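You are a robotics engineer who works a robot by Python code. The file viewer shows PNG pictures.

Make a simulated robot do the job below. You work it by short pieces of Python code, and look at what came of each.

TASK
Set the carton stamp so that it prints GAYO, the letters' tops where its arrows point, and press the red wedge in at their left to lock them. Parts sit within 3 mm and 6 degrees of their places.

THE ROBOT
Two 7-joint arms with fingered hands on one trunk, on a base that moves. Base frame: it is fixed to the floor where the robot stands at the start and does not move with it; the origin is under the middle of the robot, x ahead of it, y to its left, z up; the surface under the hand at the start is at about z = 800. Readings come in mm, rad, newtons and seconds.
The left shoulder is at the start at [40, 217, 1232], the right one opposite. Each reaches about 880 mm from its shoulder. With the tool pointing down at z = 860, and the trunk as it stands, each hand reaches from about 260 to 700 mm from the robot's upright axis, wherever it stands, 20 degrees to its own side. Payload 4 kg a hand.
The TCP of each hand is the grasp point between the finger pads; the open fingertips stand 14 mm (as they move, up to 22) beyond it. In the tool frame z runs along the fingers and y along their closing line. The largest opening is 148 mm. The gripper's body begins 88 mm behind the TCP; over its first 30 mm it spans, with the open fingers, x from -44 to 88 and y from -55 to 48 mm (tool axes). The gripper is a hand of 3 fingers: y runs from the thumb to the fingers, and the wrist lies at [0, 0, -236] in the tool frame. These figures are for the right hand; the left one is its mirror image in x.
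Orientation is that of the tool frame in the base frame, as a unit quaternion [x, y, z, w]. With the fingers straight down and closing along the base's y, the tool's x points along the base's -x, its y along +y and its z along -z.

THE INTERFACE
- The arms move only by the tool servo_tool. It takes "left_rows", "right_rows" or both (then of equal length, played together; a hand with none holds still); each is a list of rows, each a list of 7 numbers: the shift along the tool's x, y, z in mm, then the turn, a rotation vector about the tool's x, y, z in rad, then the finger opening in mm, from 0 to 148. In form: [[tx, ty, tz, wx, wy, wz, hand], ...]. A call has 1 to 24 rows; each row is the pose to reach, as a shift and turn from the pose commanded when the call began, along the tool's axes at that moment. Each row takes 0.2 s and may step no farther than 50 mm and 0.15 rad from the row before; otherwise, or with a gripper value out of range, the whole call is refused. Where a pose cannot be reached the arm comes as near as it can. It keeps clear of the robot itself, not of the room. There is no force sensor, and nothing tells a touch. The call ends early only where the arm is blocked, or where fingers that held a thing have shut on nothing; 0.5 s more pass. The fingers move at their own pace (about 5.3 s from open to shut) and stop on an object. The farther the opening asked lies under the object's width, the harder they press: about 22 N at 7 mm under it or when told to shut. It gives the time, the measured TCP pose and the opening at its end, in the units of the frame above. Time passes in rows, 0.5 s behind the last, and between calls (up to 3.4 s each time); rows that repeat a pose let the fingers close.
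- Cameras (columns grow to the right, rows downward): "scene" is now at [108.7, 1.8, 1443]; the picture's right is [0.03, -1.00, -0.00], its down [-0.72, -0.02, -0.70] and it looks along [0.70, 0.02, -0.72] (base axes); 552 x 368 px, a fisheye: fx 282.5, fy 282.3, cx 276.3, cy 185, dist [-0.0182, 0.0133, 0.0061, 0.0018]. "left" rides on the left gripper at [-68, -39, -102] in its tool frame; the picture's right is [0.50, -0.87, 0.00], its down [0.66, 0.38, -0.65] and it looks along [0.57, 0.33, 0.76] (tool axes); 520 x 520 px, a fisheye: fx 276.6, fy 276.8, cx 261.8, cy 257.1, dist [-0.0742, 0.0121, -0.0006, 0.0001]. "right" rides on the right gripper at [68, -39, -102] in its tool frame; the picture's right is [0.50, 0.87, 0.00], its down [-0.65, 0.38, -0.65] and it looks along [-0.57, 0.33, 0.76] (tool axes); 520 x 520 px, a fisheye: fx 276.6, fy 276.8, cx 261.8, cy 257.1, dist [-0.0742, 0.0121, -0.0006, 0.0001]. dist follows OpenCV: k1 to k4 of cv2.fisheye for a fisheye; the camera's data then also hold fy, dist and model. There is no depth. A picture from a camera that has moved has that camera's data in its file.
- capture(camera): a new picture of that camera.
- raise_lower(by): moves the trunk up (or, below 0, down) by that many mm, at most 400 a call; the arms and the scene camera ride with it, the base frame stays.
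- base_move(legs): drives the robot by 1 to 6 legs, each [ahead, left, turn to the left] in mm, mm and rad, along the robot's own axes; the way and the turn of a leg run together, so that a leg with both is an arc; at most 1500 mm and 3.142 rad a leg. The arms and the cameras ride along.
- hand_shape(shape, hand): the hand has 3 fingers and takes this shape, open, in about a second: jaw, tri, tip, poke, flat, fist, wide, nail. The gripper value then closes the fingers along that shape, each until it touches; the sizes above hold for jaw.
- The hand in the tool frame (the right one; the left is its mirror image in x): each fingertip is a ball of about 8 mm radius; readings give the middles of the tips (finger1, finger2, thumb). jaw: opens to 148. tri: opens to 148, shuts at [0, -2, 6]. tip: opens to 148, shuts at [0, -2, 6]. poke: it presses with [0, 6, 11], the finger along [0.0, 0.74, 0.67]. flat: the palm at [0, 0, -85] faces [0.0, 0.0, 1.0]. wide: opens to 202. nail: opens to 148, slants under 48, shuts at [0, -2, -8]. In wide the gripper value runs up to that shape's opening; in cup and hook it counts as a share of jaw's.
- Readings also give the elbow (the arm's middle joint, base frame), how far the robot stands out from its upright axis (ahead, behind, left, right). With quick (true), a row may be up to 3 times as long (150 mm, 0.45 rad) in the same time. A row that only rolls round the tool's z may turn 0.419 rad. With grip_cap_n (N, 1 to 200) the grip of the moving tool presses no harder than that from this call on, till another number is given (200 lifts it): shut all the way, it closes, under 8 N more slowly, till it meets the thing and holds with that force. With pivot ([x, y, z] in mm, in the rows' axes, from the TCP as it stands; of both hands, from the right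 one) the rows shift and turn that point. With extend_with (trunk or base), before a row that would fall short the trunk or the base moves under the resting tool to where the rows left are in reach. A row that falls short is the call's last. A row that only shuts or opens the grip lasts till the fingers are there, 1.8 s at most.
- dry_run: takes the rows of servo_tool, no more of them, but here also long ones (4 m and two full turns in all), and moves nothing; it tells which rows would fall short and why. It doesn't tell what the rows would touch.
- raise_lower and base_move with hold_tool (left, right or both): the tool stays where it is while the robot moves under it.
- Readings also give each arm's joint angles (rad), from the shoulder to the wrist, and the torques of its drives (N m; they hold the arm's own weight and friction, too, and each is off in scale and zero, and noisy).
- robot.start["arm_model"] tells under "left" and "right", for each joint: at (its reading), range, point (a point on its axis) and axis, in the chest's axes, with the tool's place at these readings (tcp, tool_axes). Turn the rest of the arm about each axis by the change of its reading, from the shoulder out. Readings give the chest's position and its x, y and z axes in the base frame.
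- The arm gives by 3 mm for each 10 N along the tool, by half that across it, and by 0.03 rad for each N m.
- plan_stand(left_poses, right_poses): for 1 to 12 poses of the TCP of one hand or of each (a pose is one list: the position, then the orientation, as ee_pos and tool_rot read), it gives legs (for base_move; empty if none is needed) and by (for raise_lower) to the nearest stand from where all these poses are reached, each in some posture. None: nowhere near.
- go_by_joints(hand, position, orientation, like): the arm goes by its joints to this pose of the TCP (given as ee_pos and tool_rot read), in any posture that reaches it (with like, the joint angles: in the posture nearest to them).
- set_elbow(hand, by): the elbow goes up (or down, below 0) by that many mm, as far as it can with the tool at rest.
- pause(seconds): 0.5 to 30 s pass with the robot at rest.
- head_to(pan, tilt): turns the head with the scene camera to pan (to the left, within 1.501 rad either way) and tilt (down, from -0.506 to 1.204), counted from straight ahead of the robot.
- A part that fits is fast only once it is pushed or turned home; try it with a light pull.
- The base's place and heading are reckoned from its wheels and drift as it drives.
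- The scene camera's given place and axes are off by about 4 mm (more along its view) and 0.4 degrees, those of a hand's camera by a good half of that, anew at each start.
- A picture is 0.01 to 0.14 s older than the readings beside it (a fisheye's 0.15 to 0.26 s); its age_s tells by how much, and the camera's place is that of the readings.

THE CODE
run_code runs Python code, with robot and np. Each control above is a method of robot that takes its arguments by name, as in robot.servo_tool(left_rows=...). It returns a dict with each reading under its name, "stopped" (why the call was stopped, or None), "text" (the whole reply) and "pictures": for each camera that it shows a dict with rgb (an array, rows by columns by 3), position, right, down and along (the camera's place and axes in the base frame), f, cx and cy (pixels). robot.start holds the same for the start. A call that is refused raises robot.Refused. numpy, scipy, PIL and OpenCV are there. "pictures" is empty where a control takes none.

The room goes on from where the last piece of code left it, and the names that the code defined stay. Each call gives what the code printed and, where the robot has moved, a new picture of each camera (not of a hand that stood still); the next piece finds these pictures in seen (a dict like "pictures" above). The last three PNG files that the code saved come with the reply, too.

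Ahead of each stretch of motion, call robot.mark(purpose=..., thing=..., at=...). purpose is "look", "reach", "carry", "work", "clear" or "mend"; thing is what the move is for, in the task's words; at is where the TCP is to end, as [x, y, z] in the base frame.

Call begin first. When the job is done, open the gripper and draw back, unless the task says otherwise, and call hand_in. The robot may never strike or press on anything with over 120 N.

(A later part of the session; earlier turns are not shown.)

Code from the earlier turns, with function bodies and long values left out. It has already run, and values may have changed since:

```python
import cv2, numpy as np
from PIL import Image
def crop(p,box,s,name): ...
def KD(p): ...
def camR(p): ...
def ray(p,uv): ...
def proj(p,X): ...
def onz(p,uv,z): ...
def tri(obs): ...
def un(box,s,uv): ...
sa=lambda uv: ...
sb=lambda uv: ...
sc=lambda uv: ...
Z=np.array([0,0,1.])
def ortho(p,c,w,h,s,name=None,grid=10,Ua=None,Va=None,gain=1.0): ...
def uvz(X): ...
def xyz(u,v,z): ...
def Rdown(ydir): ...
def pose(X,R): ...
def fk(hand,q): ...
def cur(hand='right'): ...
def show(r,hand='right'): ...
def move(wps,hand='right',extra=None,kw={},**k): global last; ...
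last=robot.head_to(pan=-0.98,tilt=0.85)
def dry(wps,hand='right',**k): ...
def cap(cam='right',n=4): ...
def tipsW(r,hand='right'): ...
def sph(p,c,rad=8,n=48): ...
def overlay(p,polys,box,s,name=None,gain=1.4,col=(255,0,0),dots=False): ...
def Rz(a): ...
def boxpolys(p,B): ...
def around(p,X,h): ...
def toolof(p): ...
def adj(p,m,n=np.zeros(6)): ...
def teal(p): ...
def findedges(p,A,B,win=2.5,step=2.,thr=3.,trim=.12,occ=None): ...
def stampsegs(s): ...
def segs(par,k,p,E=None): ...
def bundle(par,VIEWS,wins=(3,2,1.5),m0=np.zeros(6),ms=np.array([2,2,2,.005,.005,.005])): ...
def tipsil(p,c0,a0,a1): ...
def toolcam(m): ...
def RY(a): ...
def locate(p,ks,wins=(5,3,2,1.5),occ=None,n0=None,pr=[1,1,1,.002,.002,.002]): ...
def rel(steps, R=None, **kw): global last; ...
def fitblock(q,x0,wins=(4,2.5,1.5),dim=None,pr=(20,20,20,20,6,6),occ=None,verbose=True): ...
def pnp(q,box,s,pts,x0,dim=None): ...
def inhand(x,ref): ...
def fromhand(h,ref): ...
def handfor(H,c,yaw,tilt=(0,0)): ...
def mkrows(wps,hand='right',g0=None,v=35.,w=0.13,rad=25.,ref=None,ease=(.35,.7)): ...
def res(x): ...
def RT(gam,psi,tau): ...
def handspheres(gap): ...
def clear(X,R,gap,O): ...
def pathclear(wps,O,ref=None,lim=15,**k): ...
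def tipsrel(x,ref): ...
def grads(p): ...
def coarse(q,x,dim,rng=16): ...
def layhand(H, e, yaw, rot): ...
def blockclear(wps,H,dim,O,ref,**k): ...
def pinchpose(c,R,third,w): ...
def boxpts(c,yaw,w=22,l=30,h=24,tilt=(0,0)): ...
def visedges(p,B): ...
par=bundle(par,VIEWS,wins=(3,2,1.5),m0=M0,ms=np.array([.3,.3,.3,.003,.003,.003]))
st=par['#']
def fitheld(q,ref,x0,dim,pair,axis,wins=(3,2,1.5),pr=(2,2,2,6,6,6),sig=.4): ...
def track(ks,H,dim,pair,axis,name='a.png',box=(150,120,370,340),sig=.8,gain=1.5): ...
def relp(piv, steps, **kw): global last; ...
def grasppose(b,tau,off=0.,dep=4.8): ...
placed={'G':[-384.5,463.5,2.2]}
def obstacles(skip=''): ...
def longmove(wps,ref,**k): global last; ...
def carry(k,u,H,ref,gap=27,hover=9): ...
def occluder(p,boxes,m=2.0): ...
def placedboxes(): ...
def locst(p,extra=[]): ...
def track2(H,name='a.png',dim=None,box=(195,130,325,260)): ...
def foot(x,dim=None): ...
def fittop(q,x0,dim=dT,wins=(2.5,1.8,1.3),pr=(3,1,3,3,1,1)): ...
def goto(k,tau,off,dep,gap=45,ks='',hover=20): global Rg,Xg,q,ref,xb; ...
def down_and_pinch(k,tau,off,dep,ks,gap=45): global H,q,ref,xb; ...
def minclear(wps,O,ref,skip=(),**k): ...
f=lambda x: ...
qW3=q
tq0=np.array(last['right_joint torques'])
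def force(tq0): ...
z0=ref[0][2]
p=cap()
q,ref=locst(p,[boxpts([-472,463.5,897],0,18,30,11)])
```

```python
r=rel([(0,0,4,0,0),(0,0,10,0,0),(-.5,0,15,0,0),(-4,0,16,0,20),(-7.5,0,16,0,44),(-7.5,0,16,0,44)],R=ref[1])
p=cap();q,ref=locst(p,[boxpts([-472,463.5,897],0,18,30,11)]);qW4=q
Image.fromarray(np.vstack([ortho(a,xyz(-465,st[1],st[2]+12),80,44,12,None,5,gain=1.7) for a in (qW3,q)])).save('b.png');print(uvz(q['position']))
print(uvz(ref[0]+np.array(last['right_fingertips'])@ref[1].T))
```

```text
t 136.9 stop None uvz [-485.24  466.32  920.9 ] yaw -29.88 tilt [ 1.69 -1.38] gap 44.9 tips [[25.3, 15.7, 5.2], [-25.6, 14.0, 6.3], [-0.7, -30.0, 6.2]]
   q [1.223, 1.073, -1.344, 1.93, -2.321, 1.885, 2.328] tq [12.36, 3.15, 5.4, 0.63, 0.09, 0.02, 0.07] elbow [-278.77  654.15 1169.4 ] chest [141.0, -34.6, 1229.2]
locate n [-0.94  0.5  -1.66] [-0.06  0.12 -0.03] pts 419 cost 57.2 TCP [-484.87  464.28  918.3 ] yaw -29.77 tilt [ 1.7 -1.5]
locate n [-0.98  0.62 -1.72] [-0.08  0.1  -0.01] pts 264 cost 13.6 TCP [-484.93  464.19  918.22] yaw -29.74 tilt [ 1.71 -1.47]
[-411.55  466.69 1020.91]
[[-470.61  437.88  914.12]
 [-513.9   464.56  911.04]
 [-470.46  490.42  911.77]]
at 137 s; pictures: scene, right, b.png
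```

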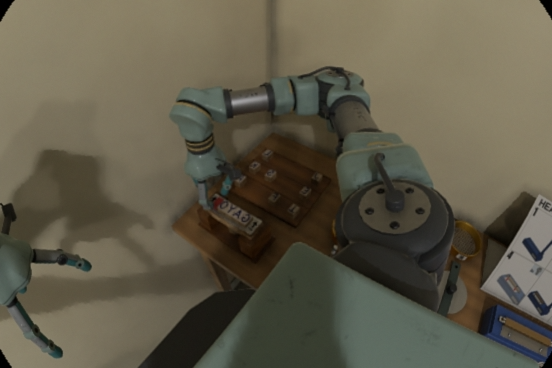

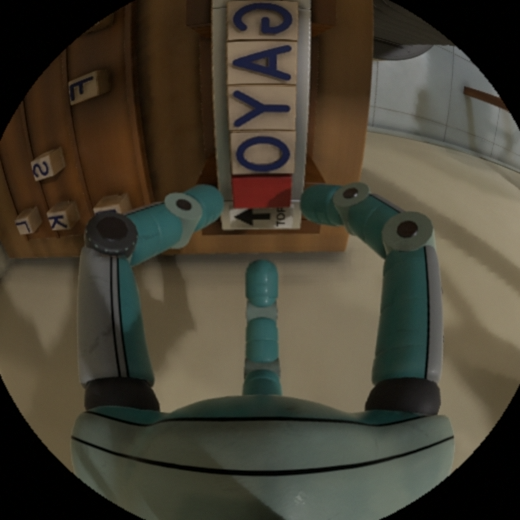

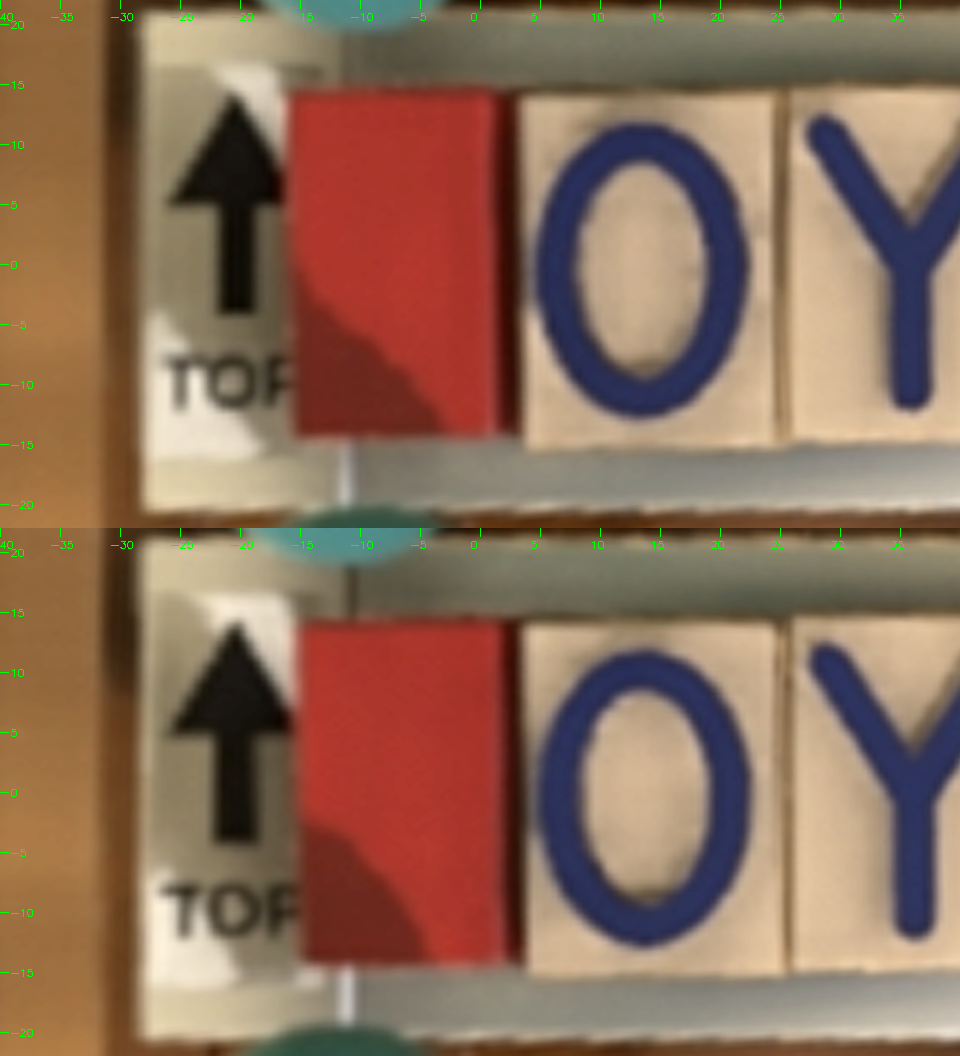

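```python
Rg=RY(-30);Xg=xyz(-472.7-13.2,st[1],904.3)
r=move([(Xg+6*Z,Rg,44),(Xg,Rg,44)],ref=ref,v=4,w=.04,rad=2)
p=cap();q,ref=locst(p,[boxpts([-472,463.5,897],0,18,30,11)]);qW5=q;tq0=np.array(last['right_joint torques'])
e=uvz(Xg-ref[0]);print('err',e);e[:2]=0;e[2]=np.clip(e[2],-1.5,0.5)
r=rel([(*e,0,40),(*e,0,27),(*e,0,27)],R=ref[1],grip_cap_n=4)
p=cap();q,ref=locst(p,[boxpts([-472,463.5,897],0,18,30,11)]);qW6=q
print(uvz(ref[0]+np.array(last['right_fingertips'])@ref[1].T),force(tq0))
Image.fromarray(np.vstack([ortho(a,xyz(-465,st[1],st[2]+10),80,44,12,None,5,gain=1.7) for a in (qW5,q)])).save('b.png')
```

```text
t 138.4 stop None uvz [-484.78  463.95  907.1 ] yaw -30.25 tilt [0. 0.] gap 44.8 tips [[25.3, 15.7, 5.2], [-25.6, 14.0, 6.3], [-0.7, -30.0, 6.2]]
   q [1.192, 1.066, -1.351, 1.951, -2.372, 1.855, 2.381] tq [12.31, 3.05, 5.26, 0.69, -0.02, -0.08, 0.13] elbow [-280.02  655.22 1160.6 ] chest [140.8, -34.8, 1229.2]
locate n [-0.91  2.01 -0.15] [-0.04  0.1   0.15] pts 399 cost 64.7 TCP [-485.15  462.7   905.81] yaw -30.24 tilt [ 0.17 -0.11]
locate n [-1.04  1.89  0.02] [-0.03  0.08  0.1 ] pts 255 cost 10.1 TCP [-485.    462.74  906.  ] yaw -30.28 tilt [ 0.16 -0.1 ]
err [-0.9   0.69 -1.7 ]
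t 139.6 stop None uvz [-485.22  463.88  904.9 ] yaw -30.25 tilt [0. 0.] gap 34.2 tips [[20.2, 12.9, 4.9], [-18.1, 10.7, 5.1], [-0.1, -25.2, 6.0]]
   q [1.189, 1.065, -1.351, 1.948, -2.372, 1.852, 2.379] tq [12.15, 3.16, 5.61, 0.87, -0.25, -0.22, 0.09] elbow [-280.96  654.8  1159.7 ] chest [140.7, -35.0, 1229.2]
locate n [-1.7   0.86 -0.7 ] [-0.07  0.13 -0.15] pts 372 cost 55.3 TCP [-484.78  462.95  903.9 ] yaw -30.39 tilt [ 0.07 -0.1 ]
locate n [-1.84  0.83 -0.45] [-0.11  0.13 -0.21] pts 254 cost 13.8 TCP [-484.63  462.96  904.11] yaw -30.44 tilt [ 0.1  -0.07]
[[-473.74  441.6   899.26]
 [-505.65  462.9   898.98]
 [-471.93  484.73  898.11]] [-0.19  0.04  0.08]
at 140 s; pictures: scene, right, b.png
```

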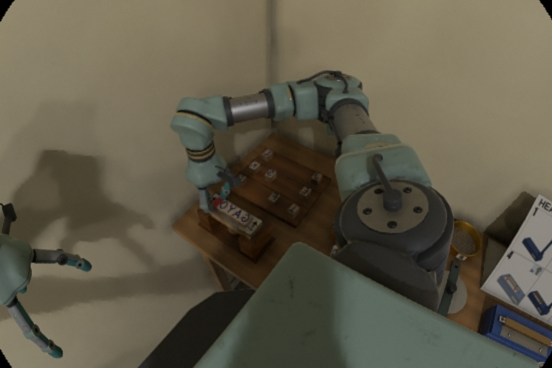

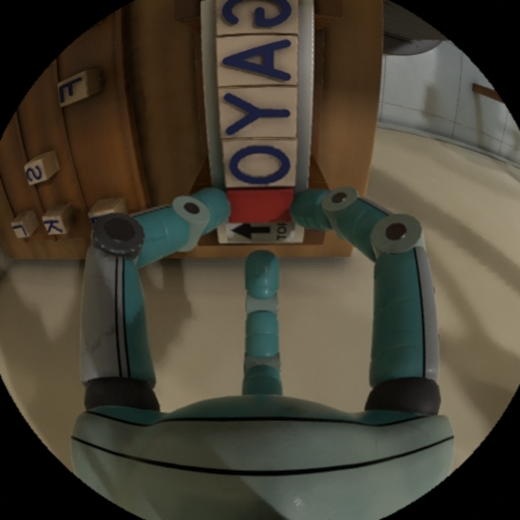

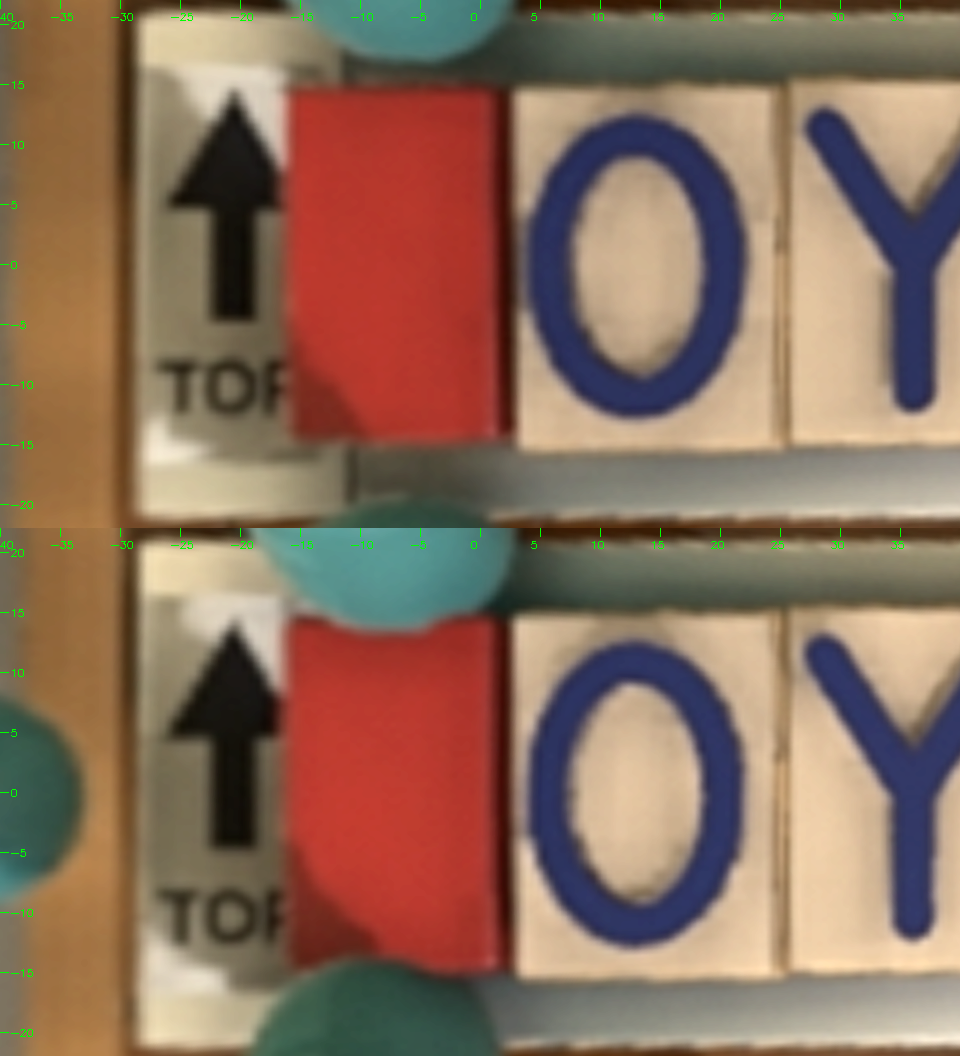

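```python
tq0=np.array(last['right_joint torques'])
r=rel([(1,0,.8,0,27),(2,0,2,0,27),(2.6,0,3.3,0,27)],R=ref[1])
p=cap();q,ref=locst(p,[boxpts([-472,463.5,898],0,18,30,12)]);qW7=q
print(uvz(ref[0]+np.array(last['right_fingertips'])@ref[1].T),force(tq0))
Image.fromarray(np.vstack([ortho(a,xyz(-465,st[1],st[2]+10),80,44,12,None,5,gain=1.7) for a in (qW6,q)])).save('b.png')
```

```text
t 140.7 stop None uvz [-483.14  464.75  908.3 ] yaw -30.25 tilt [0. 0.] gap 34.4 tips [[19.3, 12.2, 5.4], [-18.1, 10.7, 5.1], [-0.1, -25.2, 6.0]]
   q [1.194, 1.072, -1.349, 1.962, -2.372, 1.859, 2.382] tq [13.0, 3.59, 5.53, 1.27, 0.32, 0.27, 0.01] elbow [-276.1   656.78 1163.4 ] chest [141.1, -34.6, 1229.2]
locate n [-0.46  0.66 -2.04] [-0.06  0.11  0.04] pts 402 cost 78.4 TCP [-483.12  463.62  904.4 ] yaw -30.14 tilt [ 0.12 -0.12]
locate n [-0.69  0.59 -1.4 ] [-0.15  0.16 -0.13] pts 259 cost 23.8 TCP [-482.76  463.73  904.91] yaw -30.31 tilt [ 0.21 -0.11]
[[-472.23  443.45  899.59]
 [-503.76  463.62  899.73]
 [-470.1   485.52  898.92]] [2.45 0.23 3.34]
at 141 s; pictures: scene, b.png
```

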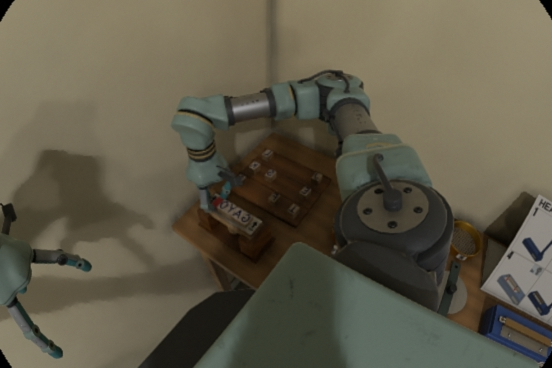

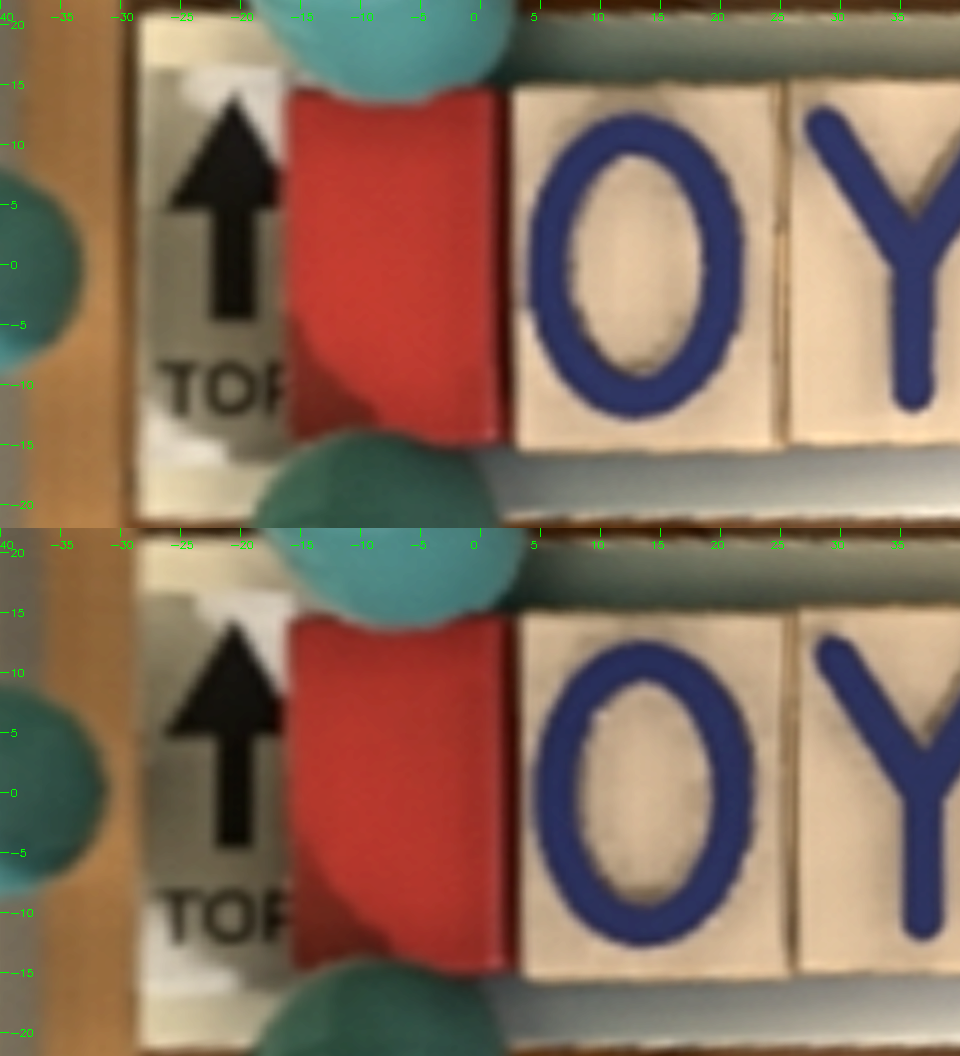

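```python
r=rel([(0,0,1.5,0,27),(0,0,3,0,27)],R=ref[1])
p=cap();q,ref=locst(p,[boxpts([-472,463.5,898],0,18,30,12)]);qW8=q
print(uvz(ref[0]+np.array(last['right_fingertips'])@ref[1].T),force(tq0))
Image.fromarray(np.vstack([ortho(a,xyz(-465,st[1],st[2]+10),80,44,12,None,5,gain=1.7) for a in (qW6,q)])).save('b.png')
```

```text
t 141.4 stop None uvz [-483.35  464.35  909.5 ] yaw -30.25 tilt [-0.01  0.16] gap 34.0 tips [[19.3, 12.2, 5.4], [-18.1, 10.7, 5.1], [-0.1, -25.2, 6.0]]
   q [1.197, 1.072, -1.349, 1.963, -2.372, 1.864, 2.382] tq [13.42, 2.4, 5.52, 0.87, 0.36, 0.09, 0.04] elbow [-280.68  659.42 1163.2 ] chest [141.2, -34.6, 1229.2]
locate n [ 0.41 -0.49 -4.24] [-0.16  0.08  0.15] pts 400 cost 96.2 TCP [-482.23  463.45  905.25] yaw -30.10 tilt [0.22 0.04]
locate n [ 0.02 -0.79 -3.45] [-0.19  0.11  0.04] pts 250 cost 42.9 TCP [-481.67  463.47  905.98] yaw -30.22 tilt [0.27 0.04]
[[-471.11  443.22  900.62]
 [-502.68  463.34  900.79]
 [-469.05  485.3   900.06]] [ 0.38 -1.27  2.02]
at 141 s; pictures: scene, b.png
```

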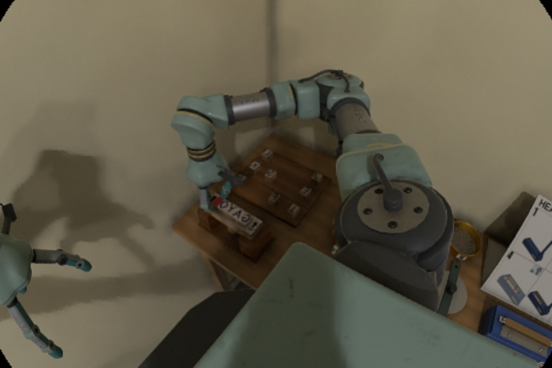

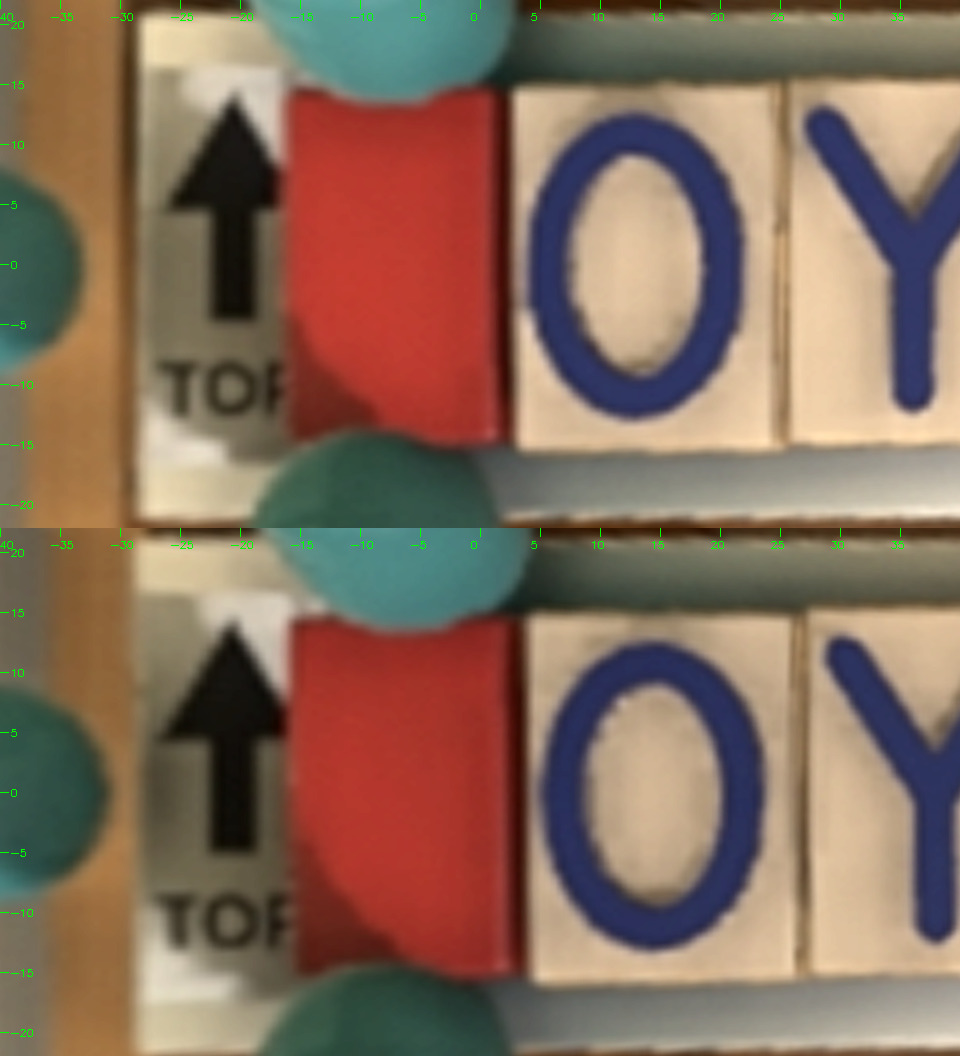

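```python
r=rel([(0,0,-1.5,0,27),(-.3,0,-3.3,0,27),(-1.3,0,-5,0,27),(-2.4,0,-6.4,0,27)],R=ref[1])
p=cap();q,ref=locst(p,[boxpts([-472,463.5,898],0,18,30,12)]);qW9=q
print(force(tq0))
Image.fromarray(np.hstack([overlay(a,[],(175,0,350,280),2.6,gain=1.9) for a in (qW6,qW8,q)])).save('b.png')
```

```text
t 142.4 stop None uvz [-484.16  464.63  904.2 ] yaw -30.25 tilt [0.08 0.08] gap 33.6 tips [[19.3, 12.2, 5.4], [-16.6, 8.4, 3.4], [-0.5, -24.4, 5.9]]
   q [1.187, 1.066, -1.349, 1.951, -2.374, 1.854, 2.381] tq [11.71, 2.71, 5.24, 0.03, -0.06, -0.32, 0.02] elbow [-279.25  656.38 1161.1 ] chest [141.0, -34.9, 1229.3]
locate n [-0.7   0.14 -0.31] [-0.1   0.13  0.04] pts 404 cost 83.2 TCP [-483.99  463.69  904.12] yaw -30.38 tilt [ 0.28 -0.12]
locate n [-0.78  0.07 -0.14] [-0.09  0.12  0.01] pts 242 cost 10.9 TCP [-483.91  463.71  904.31] yaw -30.41 tilt [ 0.26 -0.12]
[-1.49 -0.12 -2.59]
at 142 s; pictures: scene, right, b.png
```

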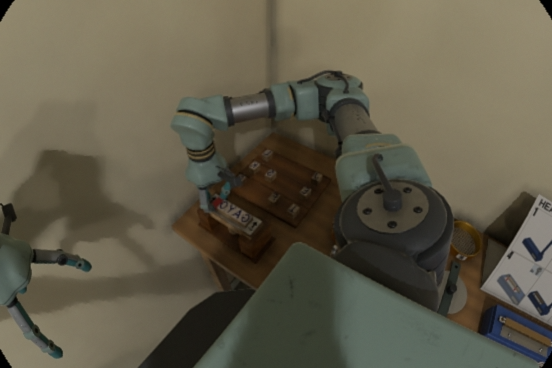

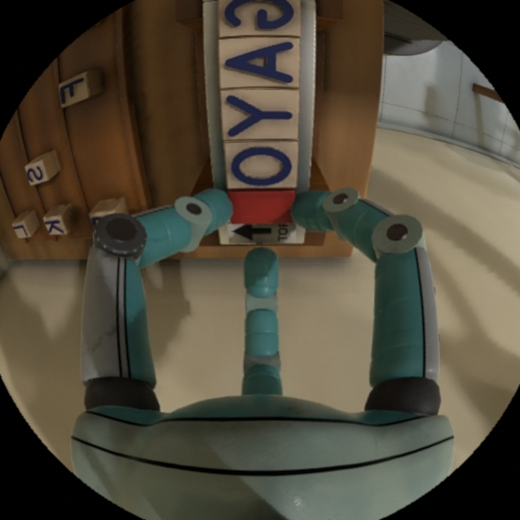

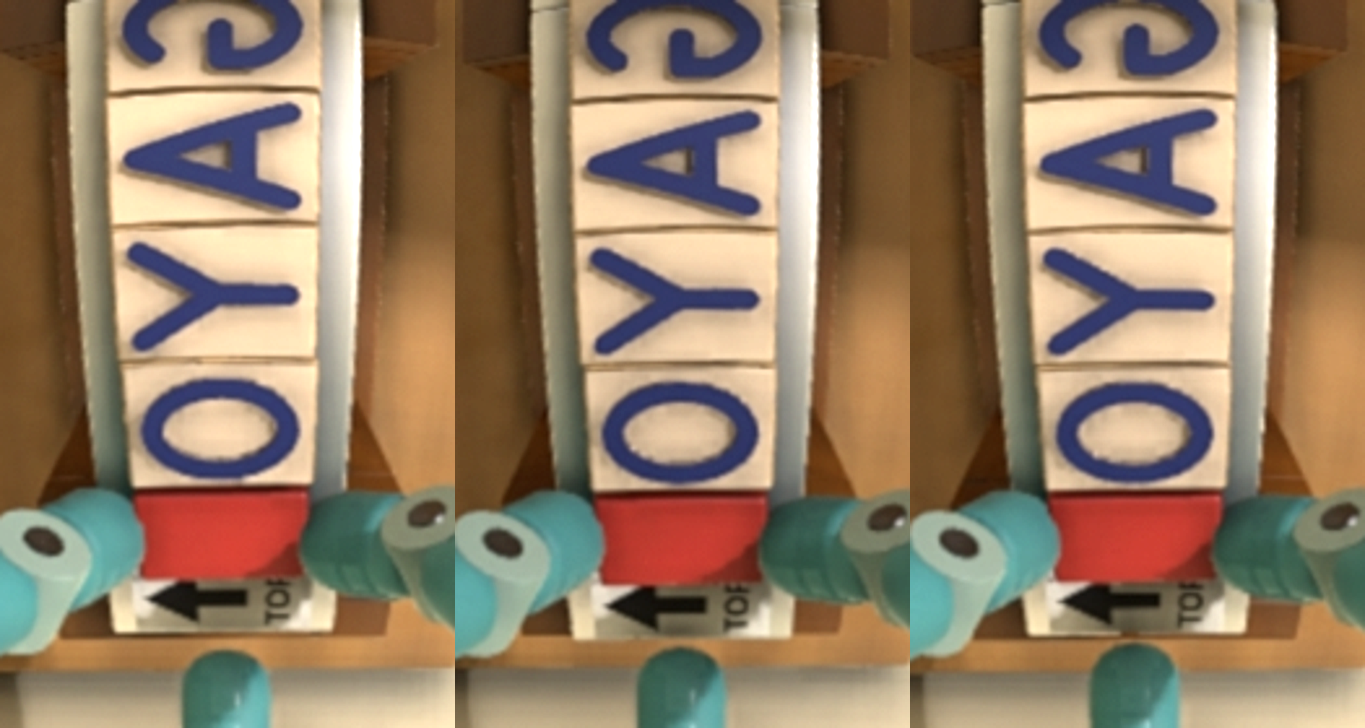

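```python
Xe=xyz(-450,500,1000)
robot.mark(purpose='clear',thing='red wedge',at=Xe.tolist())
rows=[[0,0,0,0,0,0,46]]+mkrows([(ref[0]+35*Z,ref[1],46),(Xe,ref[1],90)],ref=ref,v=18,rad=15,g0=46,ease=(.25,.6))
last=robot.servo_tool(right_rows=rows);show(last)
p=cap(n=6);q,ref=locate(p,'RKSFTE',wins=(6,4,2,1.5));qs,_=locst(p,[boxpts([-472.7,463.5,896.5],0,18,30,10)])
ortho(qs,xyz(-427,st[1],st[2]+12),190,100,5.5,'a.png',10,gain=1.6)
ortho(q,xyz(-420,610,829),360,380,2.8,'b.png',20,gain=1.7)
overlay(q,[np.linspace(a,b,25) for a,b in stampsegs(par['#'])][4:],around(q,xyz(*st[:3]),125),4,'c.png',dots=True,gain=1.5)
for k in 'GAYO': fittop(qs,[placed[k][0]-.5,463.5,898.5,0,0,0],pr=(2,1,1,3,1,1))
fittop(qs,[-472.7,463.5,896.5,0,0,0],dim=(18,29.8,10),pr=(2,1,1,3,1,1))
```

```text
t 145.6 stop None uvz [-450.11  499.75  998.5 ] yaw -30.25 tilt [0. 0.] gap 89.1 tips [[46.1, 26.1, 5.9], [-46.4, 25.8, 5.0], [-0.1, -53.9, 5.5]]
   q [1.377, 1.225, -1.304, 2.073, -2.286, 2.063, 2.241] tq [11.11, 1.69, 5.68, -0.07, 0.06, 0.06, -0.01] elbow [-235.78  684.45 1206.5 ] chest [140.8, -35.1, 1229.2]
locate n [-2.07 -0.13 -0.76] [0.05 0.13 0.01] pts 257 cost 27.5 TCP [-448.88  498.65  999.32] yaw -30.35 tilt [ 0.02 -0.13]
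locate n [-1.94  0.2  -1.74] [ 0.03 -0.01  0.02] pts 272 cost 34.5 TCP [-449.34  498.78  998.42] yaw -30.34 tilt [-0.04  0.  ]
locate n [-1.82  0.31 -1.78] [0.02 0.   0.03] pts 219 cost 22.0 TCP [-449.47  498.78  998.36] yaw -30.33 tilt [-0.03  0.  ]
top [-384.38  463.43  899.18   -0.03   -0.06    0.07] 80
top [-406.3   463.5   899.04   -0.44   -0.11    0.27] 82
top [-428.64  463.36  898.85   -0.16   -0.09    0.27] 73
top [-450.59  462.96  898.57   -0.18   -0.14   -0.25] 70
top [-471.34  463.63  896.73   -0.64   -0.08    0.58] 54
at 146 s; pictures: scene, right, a.png, b.png, c.png
```

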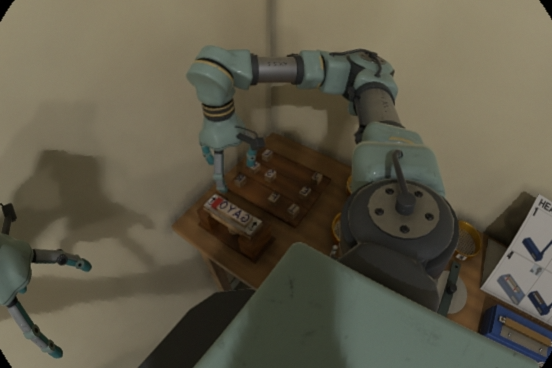

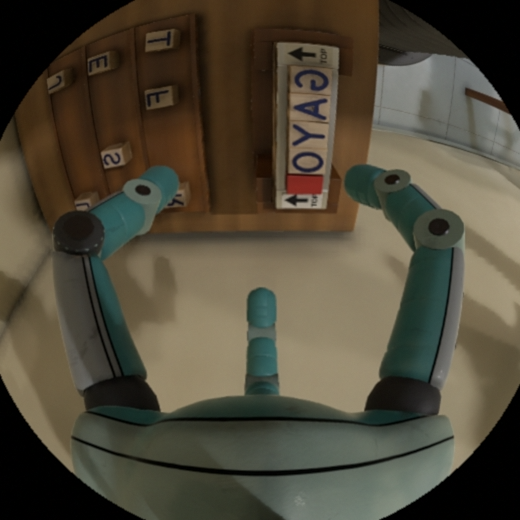

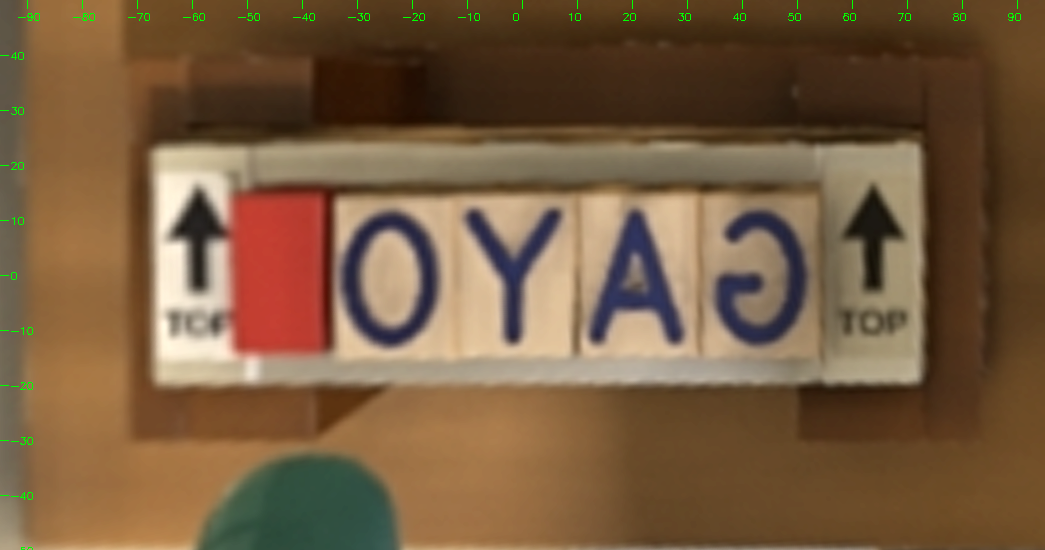

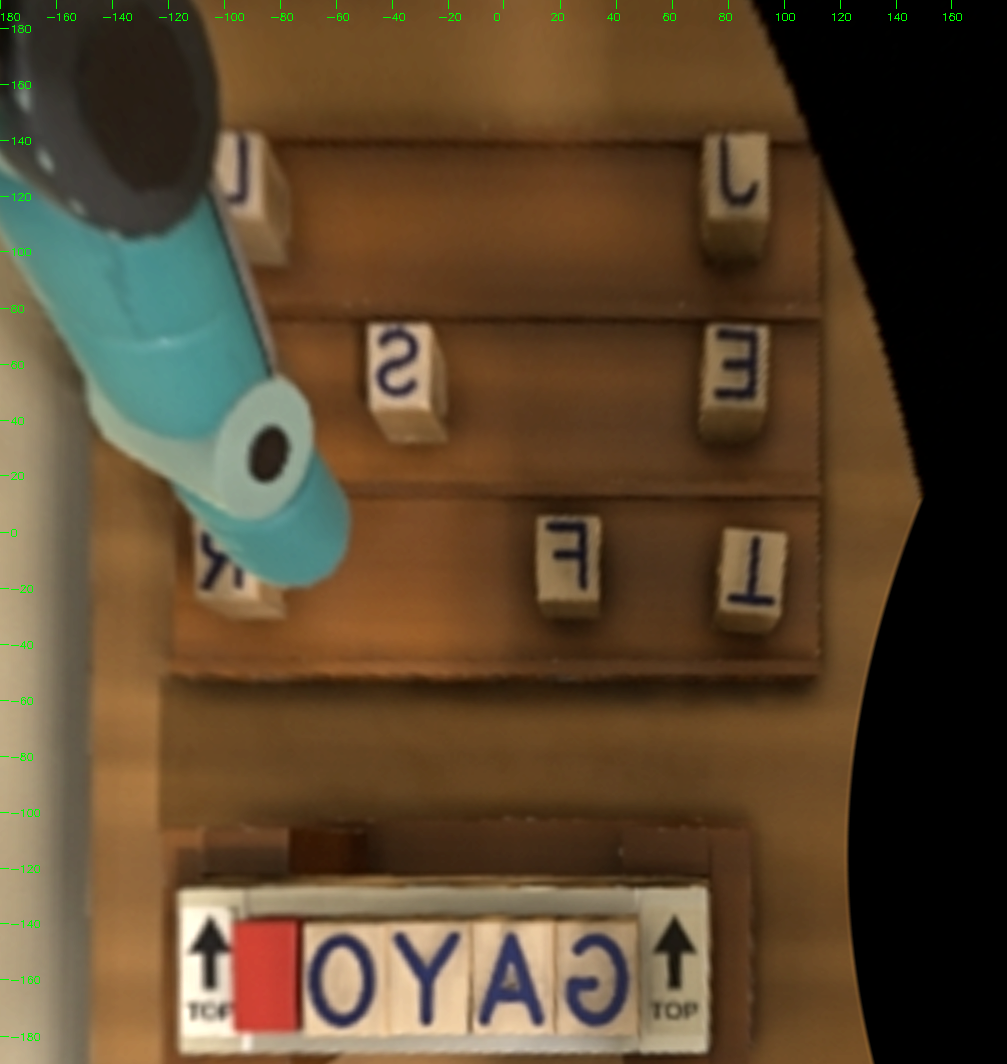

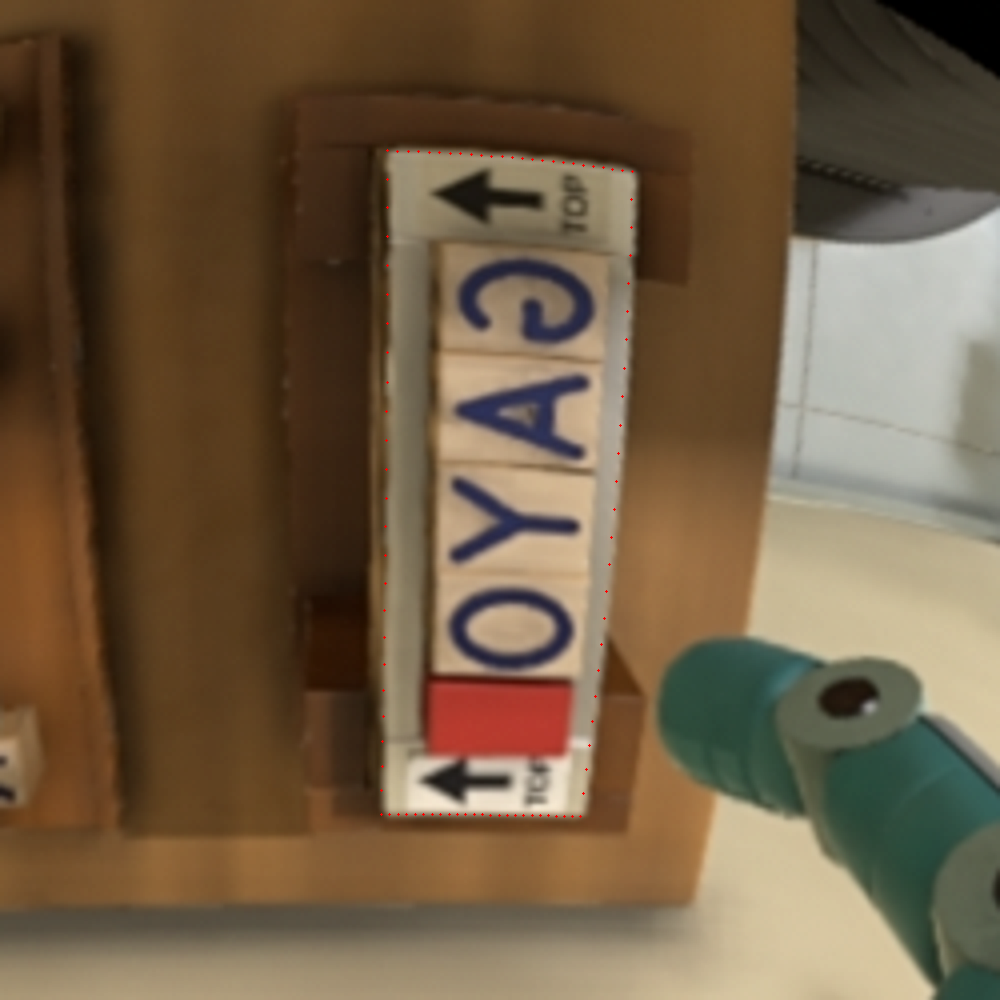

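Request:
hand_in()

```text
Handed in.
```

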